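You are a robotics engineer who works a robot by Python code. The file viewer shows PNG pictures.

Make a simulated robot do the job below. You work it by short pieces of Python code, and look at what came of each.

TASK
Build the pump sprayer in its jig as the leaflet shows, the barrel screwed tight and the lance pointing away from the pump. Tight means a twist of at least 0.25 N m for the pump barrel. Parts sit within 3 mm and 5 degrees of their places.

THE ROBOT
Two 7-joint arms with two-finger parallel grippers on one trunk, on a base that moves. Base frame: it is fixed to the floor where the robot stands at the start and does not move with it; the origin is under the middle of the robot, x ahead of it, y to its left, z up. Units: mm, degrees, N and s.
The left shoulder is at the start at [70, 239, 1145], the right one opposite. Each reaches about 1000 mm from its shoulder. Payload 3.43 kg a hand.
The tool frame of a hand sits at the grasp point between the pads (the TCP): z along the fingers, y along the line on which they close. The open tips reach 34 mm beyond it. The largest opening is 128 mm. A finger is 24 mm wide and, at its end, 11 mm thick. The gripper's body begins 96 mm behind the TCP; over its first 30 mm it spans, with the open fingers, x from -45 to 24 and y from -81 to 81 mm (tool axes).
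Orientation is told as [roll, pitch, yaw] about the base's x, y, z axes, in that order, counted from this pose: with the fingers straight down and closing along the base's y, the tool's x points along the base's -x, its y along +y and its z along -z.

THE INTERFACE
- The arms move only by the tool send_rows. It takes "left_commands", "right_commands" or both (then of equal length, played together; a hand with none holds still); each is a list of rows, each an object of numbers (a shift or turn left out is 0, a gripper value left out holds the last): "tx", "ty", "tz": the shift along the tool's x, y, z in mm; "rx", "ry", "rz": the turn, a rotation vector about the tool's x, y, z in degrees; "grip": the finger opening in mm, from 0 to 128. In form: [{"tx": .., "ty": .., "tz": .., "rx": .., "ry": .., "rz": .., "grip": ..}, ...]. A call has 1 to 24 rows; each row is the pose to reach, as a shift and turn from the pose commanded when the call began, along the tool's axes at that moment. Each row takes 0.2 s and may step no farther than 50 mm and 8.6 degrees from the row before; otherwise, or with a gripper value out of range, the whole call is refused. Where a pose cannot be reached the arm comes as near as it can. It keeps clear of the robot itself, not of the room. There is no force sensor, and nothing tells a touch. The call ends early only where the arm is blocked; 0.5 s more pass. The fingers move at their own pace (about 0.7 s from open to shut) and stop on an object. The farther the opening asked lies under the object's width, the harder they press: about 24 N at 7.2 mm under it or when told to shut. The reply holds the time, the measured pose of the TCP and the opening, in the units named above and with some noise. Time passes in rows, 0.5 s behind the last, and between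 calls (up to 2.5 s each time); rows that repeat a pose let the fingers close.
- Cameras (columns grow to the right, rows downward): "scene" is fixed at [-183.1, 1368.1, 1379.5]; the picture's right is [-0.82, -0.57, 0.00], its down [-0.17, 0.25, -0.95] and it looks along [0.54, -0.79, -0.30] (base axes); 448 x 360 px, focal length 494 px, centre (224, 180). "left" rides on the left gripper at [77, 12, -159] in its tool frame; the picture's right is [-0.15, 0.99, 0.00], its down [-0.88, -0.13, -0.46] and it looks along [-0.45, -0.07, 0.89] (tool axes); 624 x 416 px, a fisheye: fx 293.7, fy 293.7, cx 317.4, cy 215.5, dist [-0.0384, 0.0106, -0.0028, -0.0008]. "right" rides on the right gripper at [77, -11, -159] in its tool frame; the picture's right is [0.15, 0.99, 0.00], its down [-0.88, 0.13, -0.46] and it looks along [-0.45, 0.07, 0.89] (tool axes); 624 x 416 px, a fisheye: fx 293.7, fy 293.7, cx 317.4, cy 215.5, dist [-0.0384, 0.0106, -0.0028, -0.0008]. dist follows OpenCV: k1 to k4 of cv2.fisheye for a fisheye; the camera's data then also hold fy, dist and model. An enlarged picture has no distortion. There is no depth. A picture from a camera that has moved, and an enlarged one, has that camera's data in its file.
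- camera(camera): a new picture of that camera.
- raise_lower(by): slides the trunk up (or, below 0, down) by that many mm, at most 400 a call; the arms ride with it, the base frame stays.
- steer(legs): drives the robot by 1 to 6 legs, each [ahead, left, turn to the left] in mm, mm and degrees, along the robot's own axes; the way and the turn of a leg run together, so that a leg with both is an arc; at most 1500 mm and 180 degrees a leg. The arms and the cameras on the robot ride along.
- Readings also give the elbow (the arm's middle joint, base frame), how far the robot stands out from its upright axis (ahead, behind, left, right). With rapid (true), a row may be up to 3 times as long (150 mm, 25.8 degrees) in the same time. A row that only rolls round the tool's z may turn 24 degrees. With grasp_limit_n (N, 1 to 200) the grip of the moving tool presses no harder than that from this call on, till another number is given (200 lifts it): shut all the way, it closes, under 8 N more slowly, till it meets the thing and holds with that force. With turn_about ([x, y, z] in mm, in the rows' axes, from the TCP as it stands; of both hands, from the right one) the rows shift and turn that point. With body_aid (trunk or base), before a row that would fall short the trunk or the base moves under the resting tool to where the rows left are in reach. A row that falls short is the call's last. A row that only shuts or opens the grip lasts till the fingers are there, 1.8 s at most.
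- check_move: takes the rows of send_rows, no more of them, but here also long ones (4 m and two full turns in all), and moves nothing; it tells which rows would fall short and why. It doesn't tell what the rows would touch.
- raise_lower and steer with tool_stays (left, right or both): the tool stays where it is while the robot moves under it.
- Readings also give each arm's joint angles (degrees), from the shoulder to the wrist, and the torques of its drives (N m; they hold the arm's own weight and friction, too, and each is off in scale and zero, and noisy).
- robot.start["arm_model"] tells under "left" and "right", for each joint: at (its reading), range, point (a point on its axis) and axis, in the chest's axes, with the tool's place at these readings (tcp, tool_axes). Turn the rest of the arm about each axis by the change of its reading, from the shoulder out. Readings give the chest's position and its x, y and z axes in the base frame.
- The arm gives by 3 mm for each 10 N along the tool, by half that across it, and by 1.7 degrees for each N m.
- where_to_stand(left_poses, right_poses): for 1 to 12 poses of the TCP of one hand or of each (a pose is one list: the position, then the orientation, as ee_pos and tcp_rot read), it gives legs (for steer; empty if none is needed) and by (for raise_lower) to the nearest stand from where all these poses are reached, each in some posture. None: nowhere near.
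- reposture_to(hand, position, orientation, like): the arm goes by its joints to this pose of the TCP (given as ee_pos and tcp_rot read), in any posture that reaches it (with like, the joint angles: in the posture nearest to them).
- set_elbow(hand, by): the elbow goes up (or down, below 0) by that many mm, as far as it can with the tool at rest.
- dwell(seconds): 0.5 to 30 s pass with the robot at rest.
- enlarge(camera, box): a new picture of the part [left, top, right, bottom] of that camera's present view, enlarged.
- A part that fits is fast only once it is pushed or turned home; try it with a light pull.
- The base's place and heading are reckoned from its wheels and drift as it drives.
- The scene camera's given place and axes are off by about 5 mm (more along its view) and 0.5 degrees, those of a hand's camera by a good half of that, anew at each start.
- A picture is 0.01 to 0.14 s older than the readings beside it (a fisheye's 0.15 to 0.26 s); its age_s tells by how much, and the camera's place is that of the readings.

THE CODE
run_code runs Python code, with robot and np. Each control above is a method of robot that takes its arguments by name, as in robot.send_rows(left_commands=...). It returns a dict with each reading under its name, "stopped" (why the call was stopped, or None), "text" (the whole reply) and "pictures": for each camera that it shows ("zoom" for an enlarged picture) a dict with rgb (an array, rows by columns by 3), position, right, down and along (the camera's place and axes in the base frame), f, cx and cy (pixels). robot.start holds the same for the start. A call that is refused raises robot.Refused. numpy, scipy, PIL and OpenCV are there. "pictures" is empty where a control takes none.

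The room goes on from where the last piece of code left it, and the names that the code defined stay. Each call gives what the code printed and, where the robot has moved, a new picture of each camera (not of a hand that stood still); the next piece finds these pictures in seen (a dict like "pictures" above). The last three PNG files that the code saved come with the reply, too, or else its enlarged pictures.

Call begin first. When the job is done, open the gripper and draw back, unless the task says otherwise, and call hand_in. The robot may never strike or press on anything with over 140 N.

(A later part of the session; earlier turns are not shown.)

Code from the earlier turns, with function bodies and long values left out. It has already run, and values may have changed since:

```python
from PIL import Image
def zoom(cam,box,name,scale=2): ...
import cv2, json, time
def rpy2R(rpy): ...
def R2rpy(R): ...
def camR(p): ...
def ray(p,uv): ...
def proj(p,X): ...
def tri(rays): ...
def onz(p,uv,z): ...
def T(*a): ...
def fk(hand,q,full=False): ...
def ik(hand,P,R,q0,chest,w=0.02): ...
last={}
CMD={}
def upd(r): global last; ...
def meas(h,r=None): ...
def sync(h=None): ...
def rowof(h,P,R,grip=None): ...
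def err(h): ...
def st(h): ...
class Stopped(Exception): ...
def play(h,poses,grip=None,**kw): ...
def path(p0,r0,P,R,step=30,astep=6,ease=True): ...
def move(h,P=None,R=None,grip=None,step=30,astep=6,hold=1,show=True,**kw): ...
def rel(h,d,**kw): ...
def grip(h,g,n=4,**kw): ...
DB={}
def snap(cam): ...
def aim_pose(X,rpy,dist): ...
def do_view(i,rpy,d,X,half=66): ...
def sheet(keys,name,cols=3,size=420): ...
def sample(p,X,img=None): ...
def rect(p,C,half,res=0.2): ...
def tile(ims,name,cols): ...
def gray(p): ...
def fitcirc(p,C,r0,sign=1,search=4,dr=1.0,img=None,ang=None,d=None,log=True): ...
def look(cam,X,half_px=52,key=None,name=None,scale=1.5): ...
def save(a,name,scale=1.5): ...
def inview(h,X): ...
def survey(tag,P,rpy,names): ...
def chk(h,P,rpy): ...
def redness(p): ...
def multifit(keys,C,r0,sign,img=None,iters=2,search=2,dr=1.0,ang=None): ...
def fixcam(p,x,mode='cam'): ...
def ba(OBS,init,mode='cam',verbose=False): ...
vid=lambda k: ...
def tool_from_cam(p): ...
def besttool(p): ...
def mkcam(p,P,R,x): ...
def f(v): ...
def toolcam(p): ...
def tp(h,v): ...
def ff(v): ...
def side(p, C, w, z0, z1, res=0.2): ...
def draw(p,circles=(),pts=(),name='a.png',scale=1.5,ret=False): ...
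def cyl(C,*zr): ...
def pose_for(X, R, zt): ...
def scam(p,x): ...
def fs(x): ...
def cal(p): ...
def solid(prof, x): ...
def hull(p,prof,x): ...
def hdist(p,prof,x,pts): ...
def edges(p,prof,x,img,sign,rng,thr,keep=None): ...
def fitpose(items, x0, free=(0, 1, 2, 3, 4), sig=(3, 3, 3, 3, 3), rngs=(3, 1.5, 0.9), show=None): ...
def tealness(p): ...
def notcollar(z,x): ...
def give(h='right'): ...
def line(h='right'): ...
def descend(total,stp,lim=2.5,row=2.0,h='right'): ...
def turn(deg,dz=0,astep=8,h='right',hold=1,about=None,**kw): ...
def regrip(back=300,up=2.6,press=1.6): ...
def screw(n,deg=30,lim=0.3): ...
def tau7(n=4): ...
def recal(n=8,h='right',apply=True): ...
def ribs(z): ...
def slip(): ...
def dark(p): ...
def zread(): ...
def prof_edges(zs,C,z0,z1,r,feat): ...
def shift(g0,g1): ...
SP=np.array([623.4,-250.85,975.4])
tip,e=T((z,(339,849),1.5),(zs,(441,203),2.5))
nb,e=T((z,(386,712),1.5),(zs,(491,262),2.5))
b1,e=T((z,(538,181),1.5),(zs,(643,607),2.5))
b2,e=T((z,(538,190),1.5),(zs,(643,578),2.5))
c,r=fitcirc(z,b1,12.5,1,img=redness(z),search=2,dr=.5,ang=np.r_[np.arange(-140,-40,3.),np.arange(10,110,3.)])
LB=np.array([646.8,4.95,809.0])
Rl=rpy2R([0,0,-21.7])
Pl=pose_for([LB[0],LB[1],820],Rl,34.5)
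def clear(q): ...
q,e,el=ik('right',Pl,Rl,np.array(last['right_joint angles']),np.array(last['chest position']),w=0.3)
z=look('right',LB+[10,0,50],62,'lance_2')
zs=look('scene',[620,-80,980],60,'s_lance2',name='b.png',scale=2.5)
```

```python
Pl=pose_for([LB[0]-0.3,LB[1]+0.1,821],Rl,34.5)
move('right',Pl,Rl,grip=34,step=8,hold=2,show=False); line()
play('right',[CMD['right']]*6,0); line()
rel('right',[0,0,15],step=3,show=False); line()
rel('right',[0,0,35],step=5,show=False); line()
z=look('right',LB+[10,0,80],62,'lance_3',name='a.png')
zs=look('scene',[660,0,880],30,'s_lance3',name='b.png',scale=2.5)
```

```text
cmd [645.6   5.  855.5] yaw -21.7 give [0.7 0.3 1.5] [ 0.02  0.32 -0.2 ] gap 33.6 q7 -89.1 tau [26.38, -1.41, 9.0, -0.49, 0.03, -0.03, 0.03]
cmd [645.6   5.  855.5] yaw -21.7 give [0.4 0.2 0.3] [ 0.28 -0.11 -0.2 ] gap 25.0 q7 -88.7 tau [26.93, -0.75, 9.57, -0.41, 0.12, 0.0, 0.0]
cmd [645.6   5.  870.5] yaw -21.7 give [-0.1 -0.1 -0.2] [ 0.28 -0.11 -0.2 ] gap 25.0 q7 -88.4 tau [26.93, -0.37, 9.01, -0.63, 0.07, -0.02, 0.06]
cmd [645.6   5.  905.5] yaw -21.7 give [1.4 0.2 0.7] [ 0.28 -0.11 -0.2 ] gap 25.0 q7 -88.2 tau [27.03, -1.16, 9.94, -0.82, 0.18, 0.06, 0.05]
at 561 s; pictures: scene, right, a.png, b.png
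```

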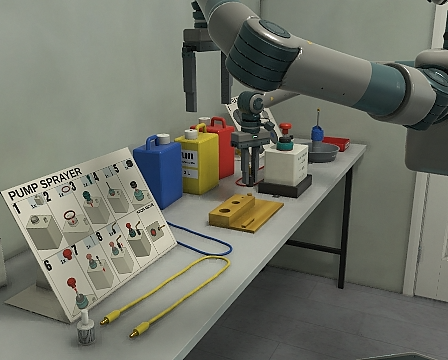

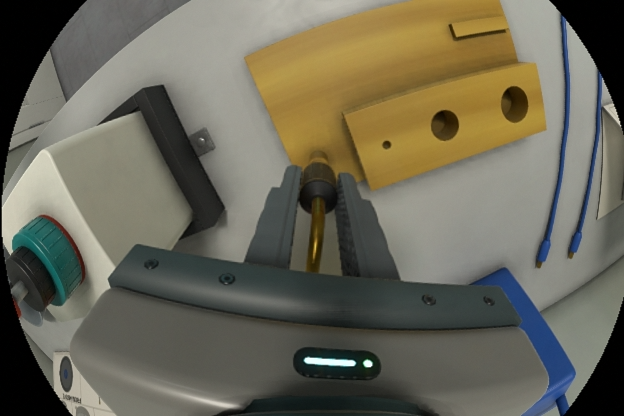

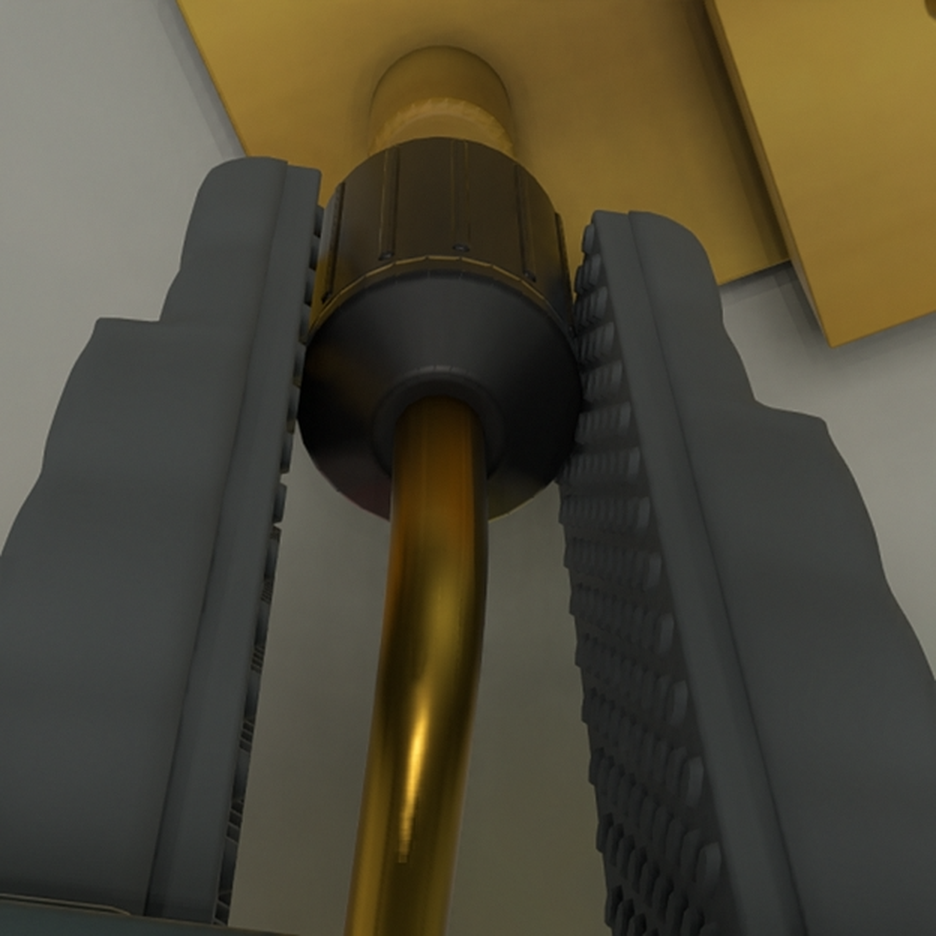

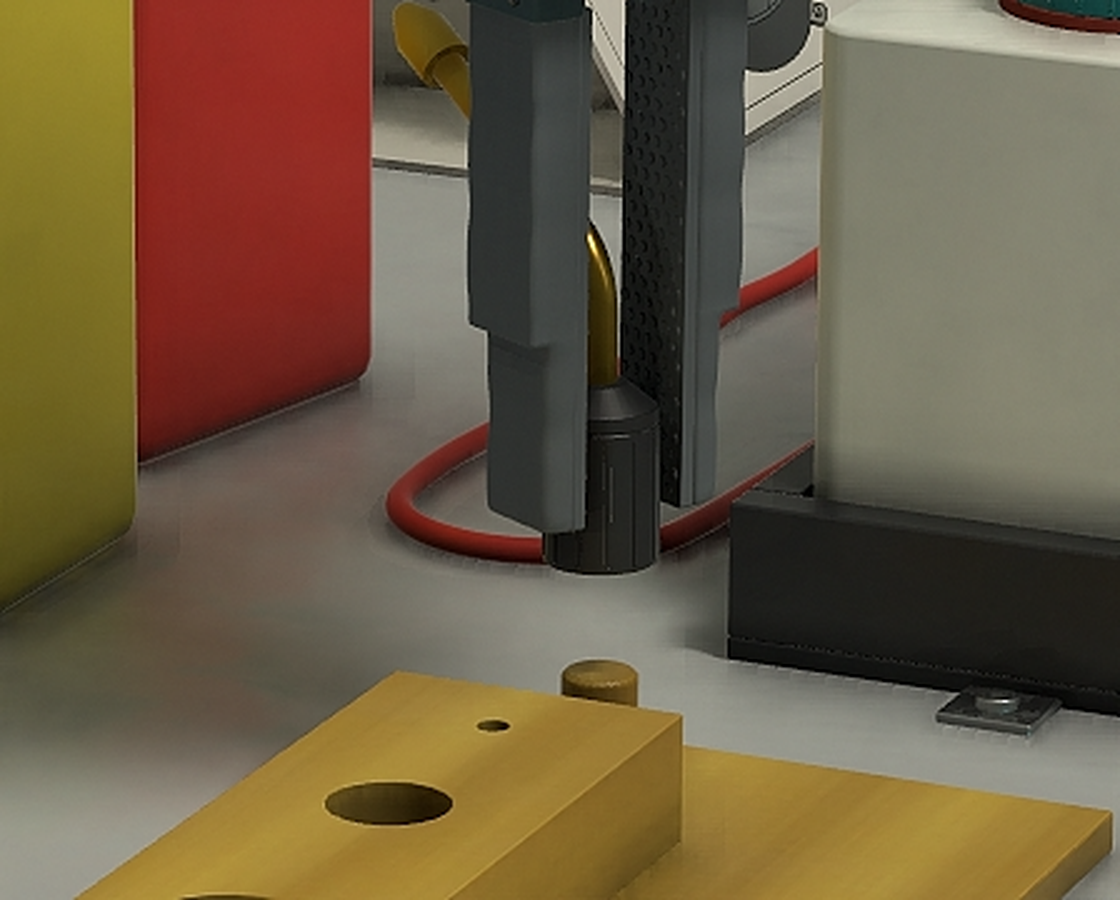

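```python
laT=Rl.T@(LB-Pl)   # socket's bottom centre in the tool frame
move('right',[645,5,1135],show=False)
move('right',[630,-255,1135],show=False)
SP=np.array([623.5,-250.6,975.4])
Xl=np.array([SP[0],SP[1],1012.])
crops=[]
for yaw in (-20,27):
    R=rpy2R([0,0,yaw]); move('right',Xl-R@laT+np.array([0,0,45 if yaw==-20 else 45]),R,step=12,hold=3,show=False); line()
    zs=look('scene',Xl+[0,0,75],30,'s_la%d'%yaw); zs['tool']=CMD['right']; DB['s_la%d'%yaw]['tool']=CMD['right']
    crops.append(side(zs,Xl,45,1045,1185,0.16))
    z=look('right',Xl+[0,0,60],52,'lance_y%d'%yaw)
tile(crops,'a.png',2)
```

```text
cmd [ 622.3 -250.6 1103.5] yaw -20.0 give [ 0.7 -0.9  0.1] [ 0.19 -0.07 -0.4 ] gap 25.0 q7 -105.2 tau [22.64, -3.79, 9.79, -1.96, 0.12, -0.01, 0.05]
cmd [ 622.7 -251.5 1103.5] yaw 27.0 give [0.4 1.1 0.1] [ 0.09  0.05 -0.2 ] gap 25.0 q7 -152.2 tau [22.86, -3.47, 9.8, -1.63, 0.12, 0.06, 0.03]
at 571 s; pictures: scene, right, a.png
```

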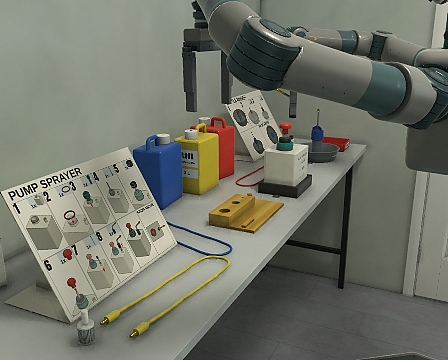

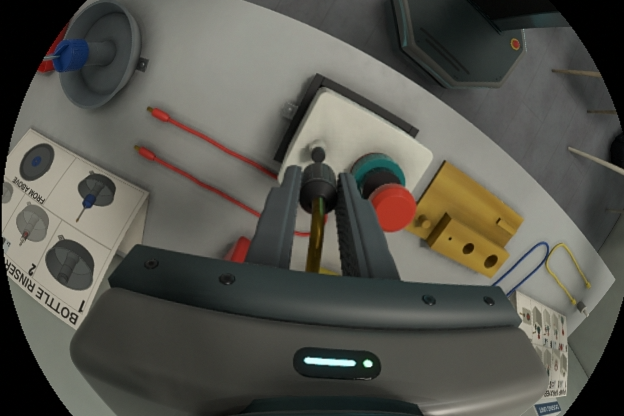

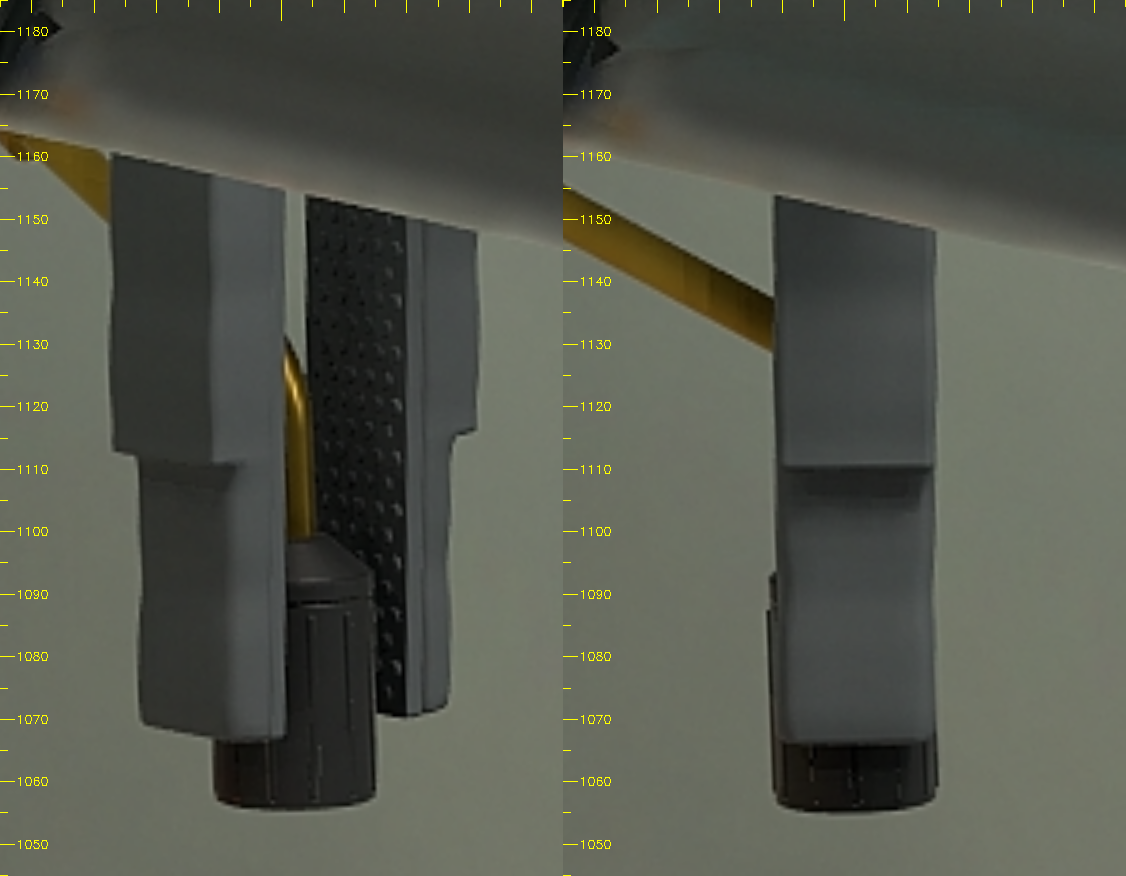

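```python
laT=laT+np.array([1.2,0,0])
R=rpy2R([0,-1.6,27]); Xl=np.array([623.9,-250.3,996.0])
move('right',Xl-R@laT+[0,0,20],R,step=12,show=False)
move('right',Xl-R@laT,R,step=6,hold=3,show=False); line()
zs=look('scene',Xl+[0,0,10],30,'s_la3'); save(side(zs,SP,30,945,1045,0.11),'b.png',1)
z=look('right',Xl+[0,0,0],50,'lance_4')
P,Rt_=z['tool']; Xs=P+Rt_@laT
draw(z,cyl(Xs,(Xs[2],12.65),(Xs[2]+34.5,12.65))+cyl(SP,(977.2,8.9),(955,8.9)),name='a.png')
```

```text
cmd [ 623.  -251.2 1042.5] yaw 27.0 give [ 0.7  0.9 -0. ] [-0.13  0.04 -0.2 ] gap 25.0 q7 -150.8 tau [22.92, -2.83, 10.39, -1.06, 0.08, -0.01, 0.02]
at 574 s; pictures: scene, right, b.png, a.png
```

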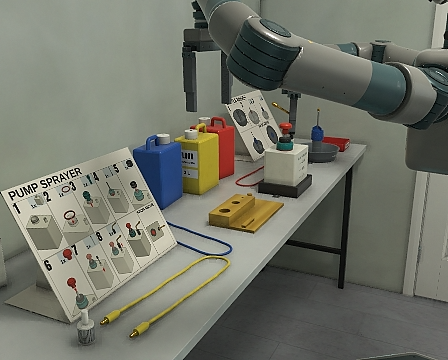

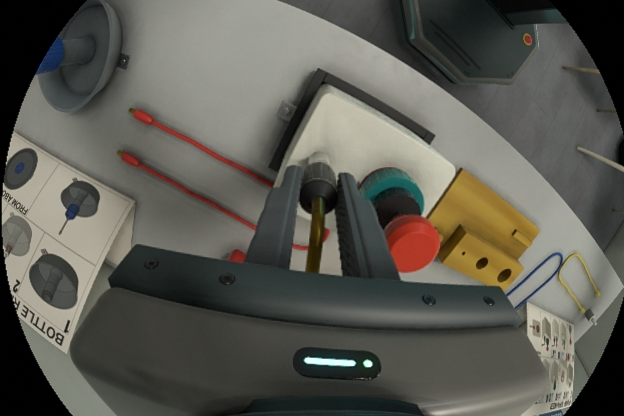

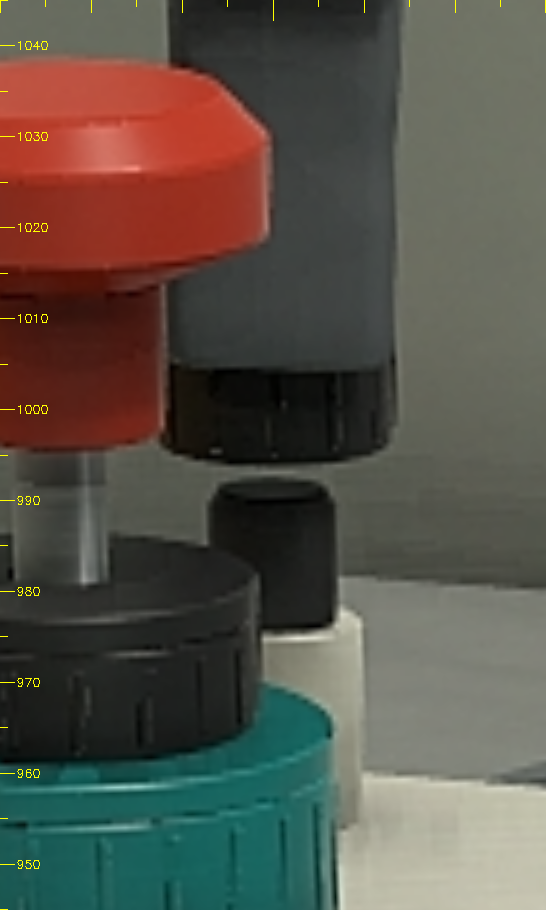

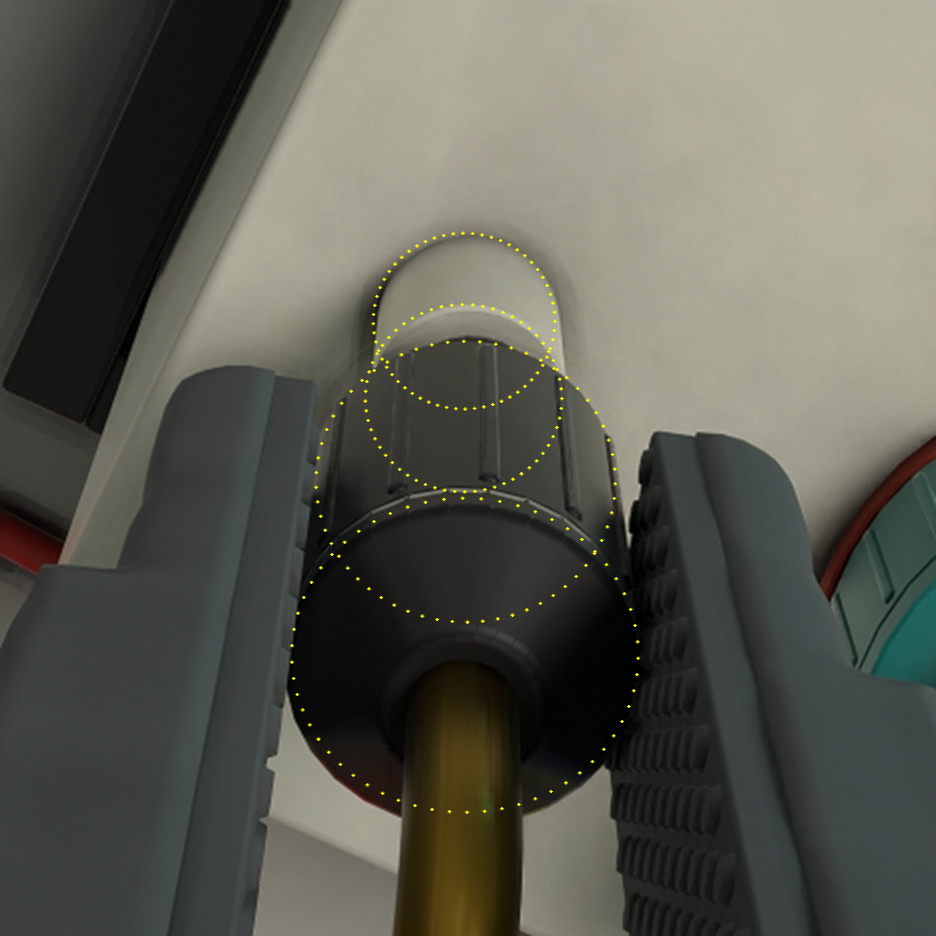

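```python
rel('right',[-0.3,0.3,0],show=False)
ax=CMD['right'][0]+CMD['right'][1]@laT
turn(109.2,0,astep=7,about=ax,hold=3); line()
zs=look('scene',Xl+[0,0,45],32,'s_la4'); save(side(zs,SP,45,945,1125,0.18),'b.png',1)
Image.fromarray(cv2.resize(zs['rgb'],None,fx=2.5,fy=2.5,interpolation=cv2.INTER_CUBIC)).save('c.png')
z=look('right',Xl+[0,0,0],80,'lance_5')
P,Rt_=z['tool']; Xs=P+Rt_@laT; print(Xs)
draw(z,cyl(Xs,(Xs[2],12.65),(Xs[2]+34.5,12.65))+cyl(SP,(977.2,8.9),(955,8.9)),name='a.png')
```

```text
cmd [ 623.  -248.9 1042.5] yaw -82.2 give [ 1.  -0.4  1. ] [ 0.11 -0.09  0.  ] gap 25.0 q7 -41.6 tau [22.77, -2.34, 10.19, -1.39, 0.12, -0.06, -0.04]
[ 623.68 -250.04  996.28]
at 579 s; pictures: scene, right, b.png, c.png, a.png
```

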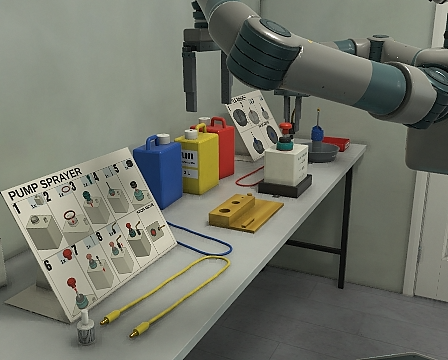

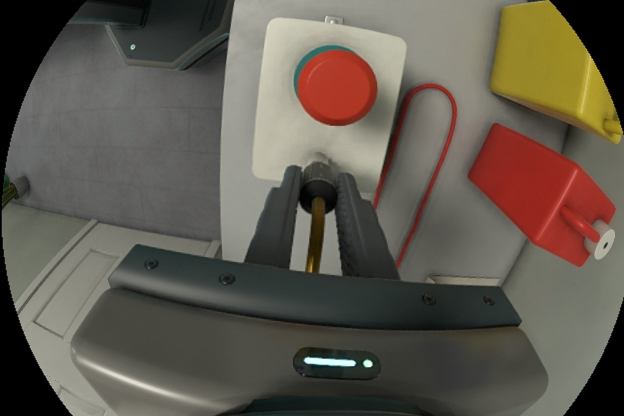

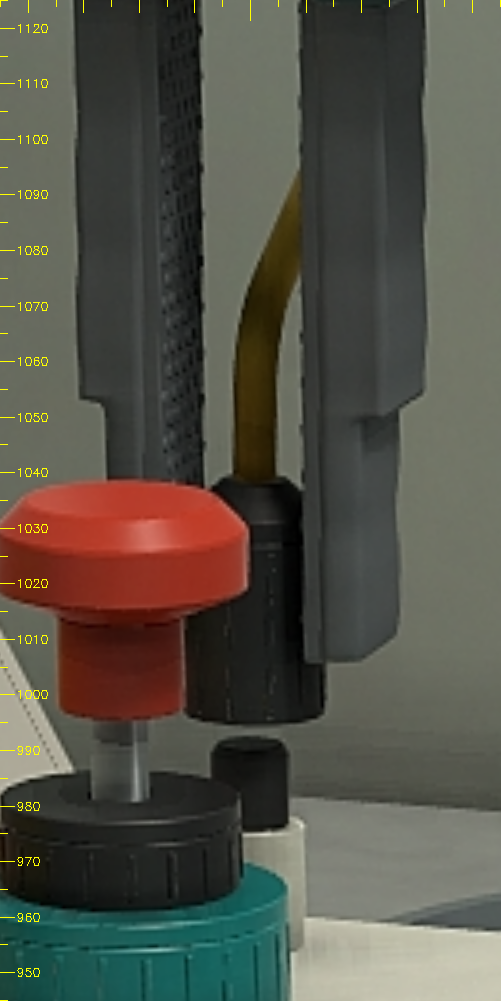

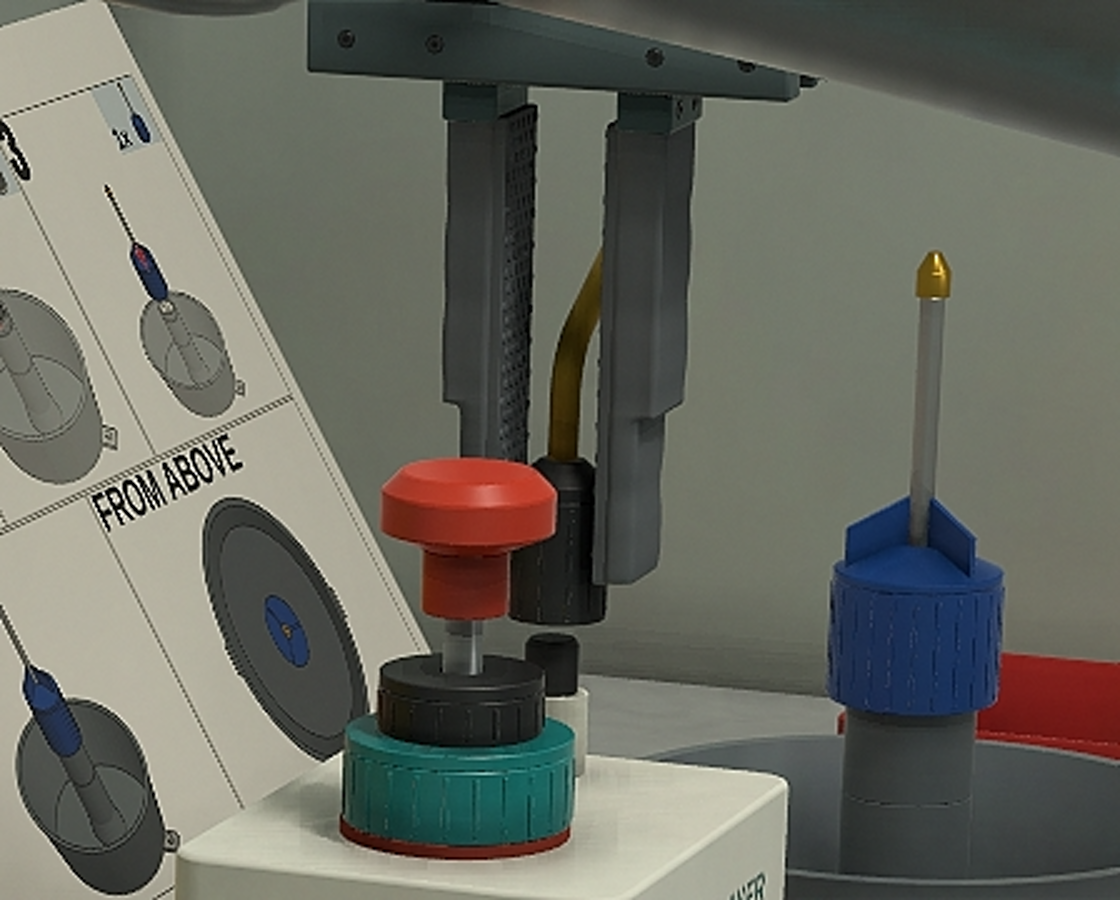

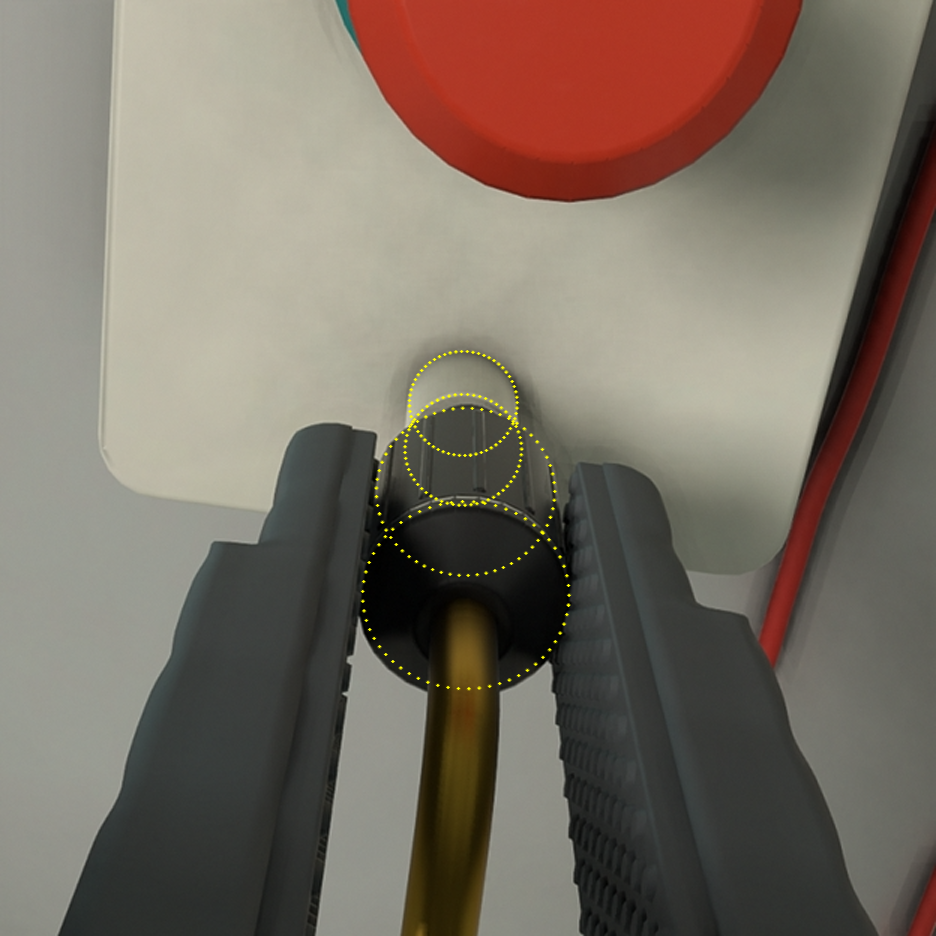

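```python
for a,b in (((115,0),(99,445)),((925,0),(790,540))):
    A=onz(z,np.array(a)/1.5,953); B=onz(z,np.array(b)/1.5,953); print('tank edge',np.degrees(np.arctan2(*(B-A)[1::-1])))
turn(-18.2,0,astep=6,about=ax,hold=3); line()
zs=look('scene',Xl+[0,0,55],30,'s_la5'); im=side(zs,SP,25,985,1135,0.15); save(im,'b.png',1)
n=SP-zs['position']; print('line of sight',np.degrees(np.arctan2(n[1],n[0])))
print('nozzle side offset expected for no slip',77.3*np.sin(np.radians(np.degrees(np.arctan2(n[1],n[0]))+64.0)))
```

```text
tank edge -82.14403136931897
tank edge -81.23195184172425
cmd [ 622.7 -249.1 1042.5] yaw -64.0 give [1.2 0.1 0.5] [-0.09  0.18 -0.21] gap 25.0 q7 -59.4 tau [23.31, -3.01, 10.07, -1.6, 0.14, 0.04, 0.02]
line of sight -63.62752965700691
nozzle side offset expected for no slip 0.502510917262793
at 580 s; pictures: scene, right, b.png
```

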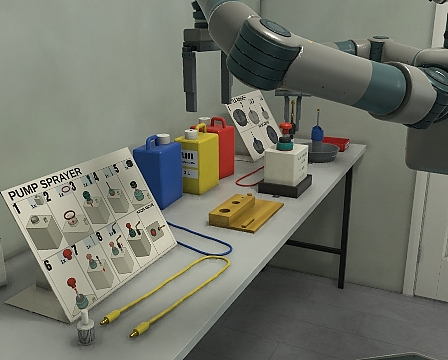

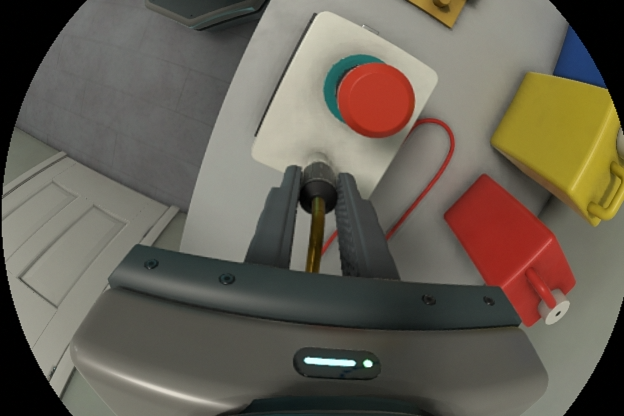

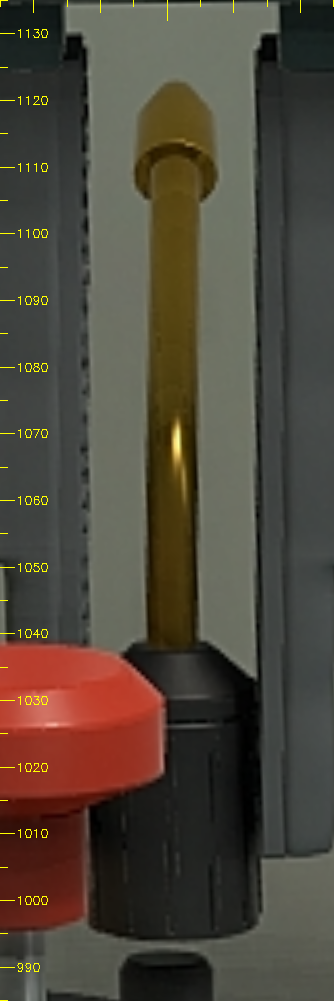

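```python
turn(18.0,0,astep=6,about=ax,hold=2); line()
ok=descend(15,5,lim=2.8,row=1.5)
if ok: ok=descend(30,2,lim=3.2,row=1)
print('socket bottom cmd',CMD['right'][0]+CMD['right'][1]@laT)
zs=look('scene',SP+[0,0,25],30,'s_la6'); save(side(zs,SP,35,940,1050,0.12),'b.png',1)
z=look('right',SP+[0,0,0],60,'lance_6',name='a.png')
```

```text
cmd [ 623.  -248.9 1042.5] yaw -82.0 give [0.9 0.1 0.6] [ 0.13 -0.18  0.01] gap 25.0 q7 -41.6 tau [23.51, -2.29, 9.47, -1.98, 0.16, 0.1, 0.04]
cmd [ 623.  -248.9 1037.5] yaw -82.0 give [ 0.2 -0.6  1.8] [ 0.21 -0.07 -0.1 ] gap 25.0 q7 -41.7 tau [22.66, -2.25, 9.68, -1.23, 0.04, -0.09, 0.11]
cmd [ 623.  -248.9 1032.5] yaw -82.0 give [-0.1 -0.5  1.3] [ 0.21 -0.07 -0.1 ] gap 25.0 q7 -41.7 tau [22.56, -2.85, 10.09, -0.98, 0.07, -0.05, 0.05]
cmd [ 623.  -248.9 1027.5] yaw -82.0 give [1.7 0.5 1. ] [ 0.21 -0.07 -0.1 ] gap 25.0 q7 -41.6 tau [22.48, -2.87, 10.01, -1.35, 0.07, -0.08, 0.1]
cmd [ 623.  -248.9 1025.5] yaw -82.0 give [ 0.2 -0.9  1.8] [ 0.21 -0.07 -0.1 ] gap 25.0 q7 -41.5 tau [22.59, -1.92, 9.83, -1.28, -0.03, -0.07, 0.05]
cmd [ 623.  -248.9 1023.5] yaw -82.0 give [-2.4 -0.8  0.9] [ 0.21 -0.07 -0.1 ] gap 25.0 q7 -41.3 tau [22.67, -2.67, 9.8, -1.09, 0.0, -0.04, 0.06]
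cmd [ 623.  -248.9 1021.5] yaw -82.0 give [-0.7 -0.3  0.6] [ 0.21 -0.07 -0.1 ] gap 25.0 q7 -41.4 tau [22.62, -2.72, 9.69, -1.82, -0.02, -0.09, 0.0]
cmd [ 623.  -248.9 1019.5] yaw -82.0 give [ 1.  -0.8  1.1] [ 0.21 -0.07 -0.1 ] gap 25.0 q7 -41.4 tau [22.63, -2.01, 9.72, -1.54, -0.02, -0.04, 0.12]
cmd [ 623.  -248.9 1017.5] yaw -82.0 give [ 0.  -0.4  1.5] [ 0.21 -0.07 -0.1 ] gap 25.0 q7 -41.4 tau [22.71, -2.03, 9.81, -1.15, 0.02, -0.06, 0.13]
cmd [ 623.  -248.9 1015.5] yaw -82.0 give [ 0.6 -0.5  1.4] [ 0.21 -0.07 -0.1 ] gap 25.0 q7 -41.4 tau [22.97, -2.48, 9.76, -0.82, 0.03, -0.07, 0.08]
cmd [ 623.  -248.9 1013.5] yaw -82.0 give [ 0.9 -1.7  0.5] [ 0.21 -0.07 -0.1 ] gap 25.0 q7 -41.4 tau [22.78, -2.84, 10.01, -1.63, -0.01, -0.07, 0.05]
cmd [ 623.  -248.9 1011.5] yaw -82.0 give [ 0.8 -0.8  1. ] [ 0.21 -0.07 -0.1 ] gap 25.0 q7 -41.4 tau [22.55, -2.93, 9.95, -1.36, -0.02, -0.11, 0.04]
cmd [ 623.  -248.9 1009.5] yaw -82.0 give [ 1.   0.7 -0.5] [ 0.21 -0.07 -0.1 ] gap 25.0 q7 -41.3 tau [22.33, -2.62, 9.9, -1.43, -0.02, -0.09, -0.02]
cmd [ 623.  -248.9 1007.5] yaw -82.0 give [ 1.  -0.5  0.5] [ 0.21 -0.07 -0.1 ] gap 25.0 q7 -41.3 tau [22.5, -2.12, 10.09, -1.19, 0.05, -0.1, 0.03]
cmd [ 623.  -248.9 1005.5] yaw -82.0 give [-0.6  0.   1.3] [ 0.21 -0.07 -0.1 ] gap 25.0 q7 -41.1 tau [22.9, -2.65, 10.23, -0.99, 0.12, 0.04, 0.07]
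cmd [ 623.  -248.9 1003.5] yaw -82.0 give [-0.2 -0.4  3.8] [ 0.01 -0.1  -0.2 ] gap 25.0 q7 -41.2 tau [20.56, -3.71, 8.2, -0.62, 0.54, -0.38, 0.1]
contact
socket bottom cmd [ 623.6 -250.   957. ]
at 595 s; pictures: scene, right, b.png, a.png
```

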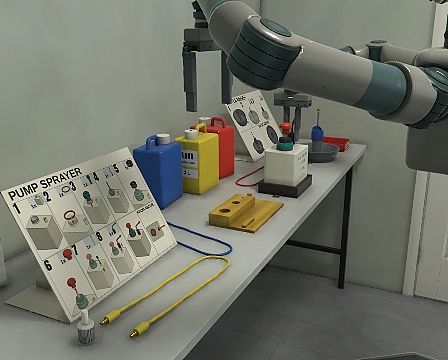

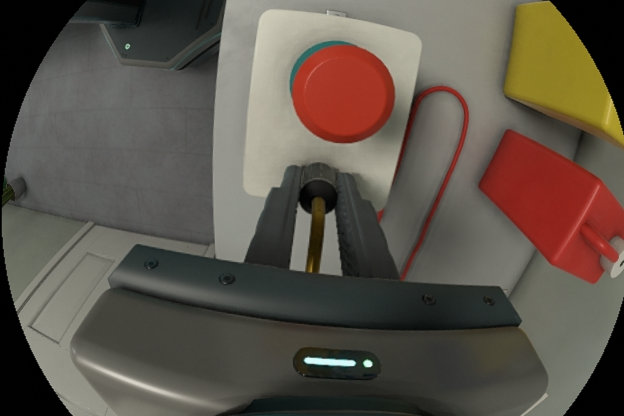

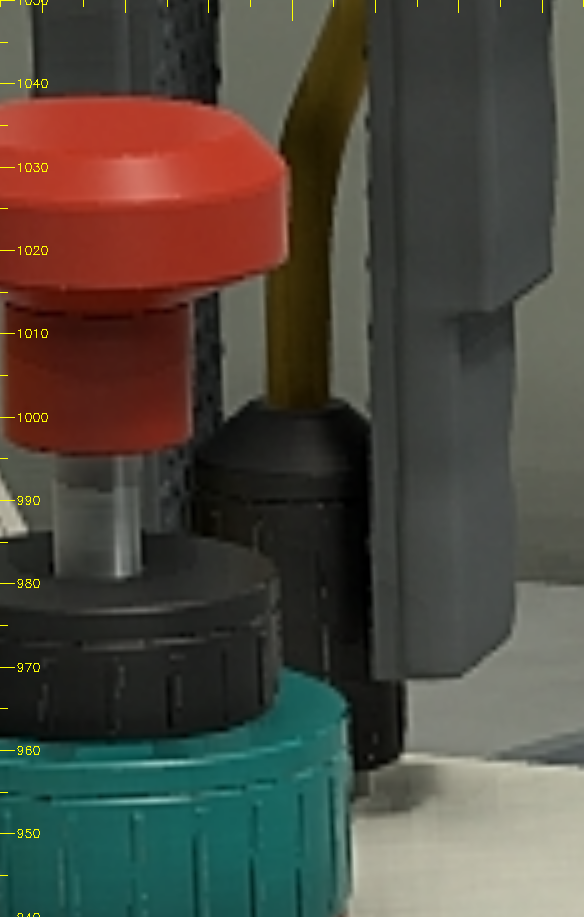

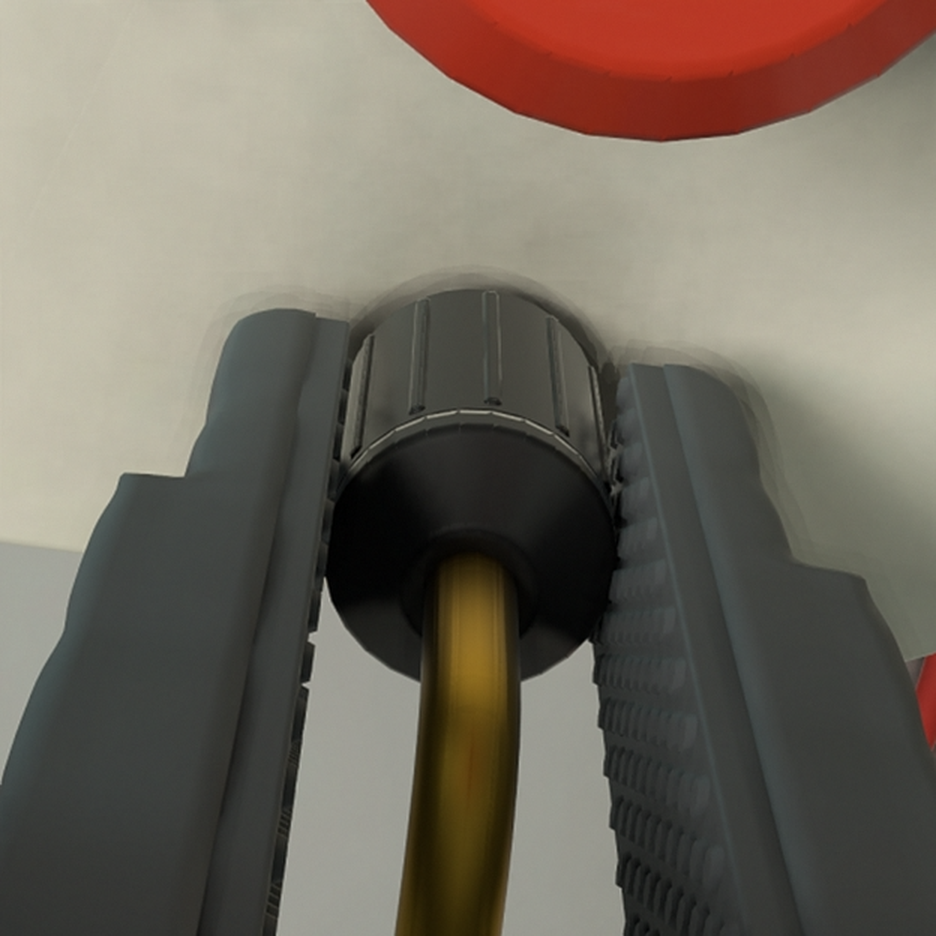

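```python
for i in range(4):
    rel('right',[0,0,-1.3],step=1,show=False); line(); print('   z',round(zread(),1))
zs=look('scene',SP+[0,0,25],30,'s_la7'); i1=side(zs,SP,45,935,1050,0.16)
Pz=CMD['right'][0].copy(); Pz[2]=1005.5
move('right',Pz,step=2,show=False); line(); print('   z',round(zread(),1))
for i in range(3):
    rel('right',[0,0,1.0],step=1,show=False); line(); print('   z',round(zread(),1))
zs=look('scene',SP+[0,0,25],30,'s_la8'); i2=side(zs,SP,45,935,1050,0.16)
tile([i1,i2],'a.png',2)
```

```text
cmd [ 623.  -248.9 1002.2] yaw -82.0 give [-0.2 -0.4  5.1] [ 0.01 -0.1  -0.2 ] gap 25.0 q7 -41.2 tau [18.38, -4.31, 7.91, -0.66, 0.47, -0.66, -0.02]
   z 1007.2
cmd [ 623.  -248.9 1000.9] yaw -82.0 give [-0.1 -0.4  6.4] [ 0.01 -0.1  -0.2 ] gap 25.0 q7 -41.3 tau [17.49, -4.29, 6.97, -0.61, 0.6, -0.8, 0.03]
   z 1007.2
cmd [ 623.  -248.9  999.6] yaw -82.0 give [-0.2 -0.4  7.7] [ 0.01 -0.1  -0.2 ] gap 25.0 q7 -41.3 tau [16.08, -2.9, 6.3, 0.66, 0.73, -0.67, 0.03]
   z 1007.2
cmd [ 623.  -248.9  998.3] yaw -82.0 give [-0.1 -0.4  8.9] [ 0.01 -0.1  -0.2 ] gap 25.0 q7 -41.5 tau [14.94, -3.96, 5.49, -1.11, -0.04, -0.92, 0.06]
   z 1007.1
cmd [ 623.  -248.9 1005.5] yaw -82.0 give [-0.1 -0.3  1.7] [ 0.01 -0.1  -0.1 ] gap 25.0 q7 -41.2 tau [21.89, -2.64, 9.74, -0.25, 0.51, -0.5, 0.17]
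   z 1007.2
cmd [ 623.  -248.9 1006.5] yaw -82.0 give [ 0.7 -0.4  0. ] [ 0.01 -0.1  -0.1 ] gap 25.0 q7 -41.2 tau [22.52, -2.11, 10.17, -1.12, 0.13, -0.32, 0.0]
   z 1006.5
cmd [ 623.  -248.9 1007.5] yaw -82.0 give [ 0.6 -0.2 -0.8] [ 0.01 -0.1  -0.1 ] gap 25.0 q7 -41.1 tau [24.54, -2.58, 10.85, -0.68, 0.24, -0.15, 0.08]
   z 1006.7
cmd [ 623.  -248.9 1008.5] yaw -82.0 give [ 0.2 -0.2 -0.8] [-0.3  -0.04  0.  ] gap 25.0 q7 -41.1 tau [25.44, -2.73, 11.68, -1.68, 0.22, -0.1, 0.03]
   z 1007.7
at 601 s; pictures: scene, a.png
```

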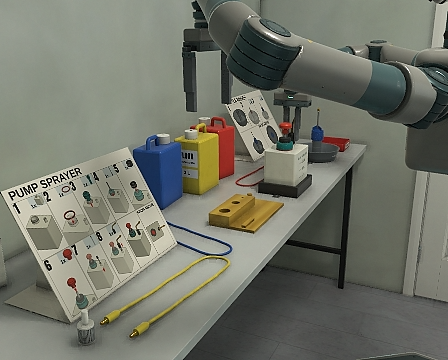

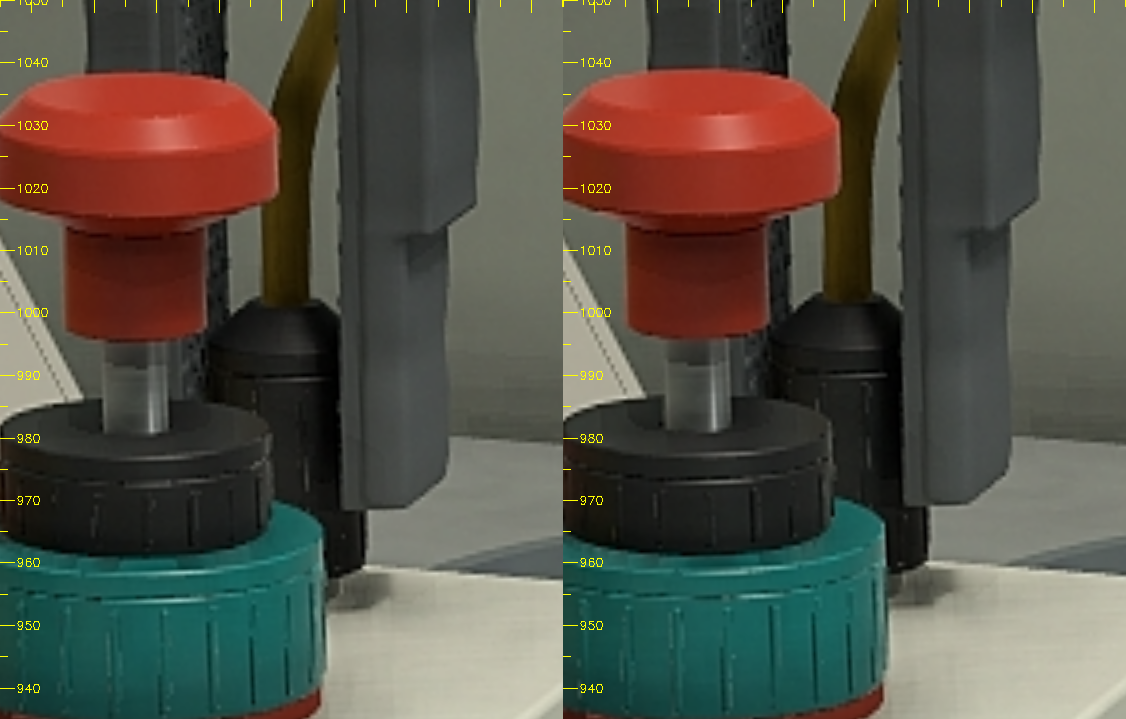

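```python
Pz[2]=1004.5; move('right',Pz,step=1,show=False); line()
Pz[2]=1006.0; move('right',Pz,step=1,show=False)
play('right',[CMD['right']]*5,60)
rel('right',[0,0,150],step=12,show=False); line()
move('right',[625,-300,1175],[0,0,-82],grip=110,hold=3,show=False)
z1=look('right',[620,-250,1020],110,'fin_1',name='a.png')
move('right',[640,-245,1175],[0,0,8],hold=3,show=False,astep=7)
z2=look('right',[620,-250,1020],105,'fin_2',name='b.png')
zs=look('scene',[618,-220,985],42,'s_fin',name='c.png',scale=2.5)
```

```text
cmd [ 623.  -248.9 1004.5] yaw -82.0 give [ 0.  -1.2  1.5] [-0.09 -0.11 -0.1 ] gap 25.0 q7 -41.1 tau [21.06, -3.57, 9.16, -0.88, 0.37, -0.44, 0.0]
cmd [ 623.  -248.9 1156. ] yaw -82.0 give [0.8 0.1 0.1] [-0.1  -0.01 -0.1 ] gap 59.9 q7 -44.0 tau [23.16, -3.68, 9.46, -2.49, 0.14, 0.1, 0.0]
at 613 s; pictures: scene, right, a.png, b.png, c.png
```

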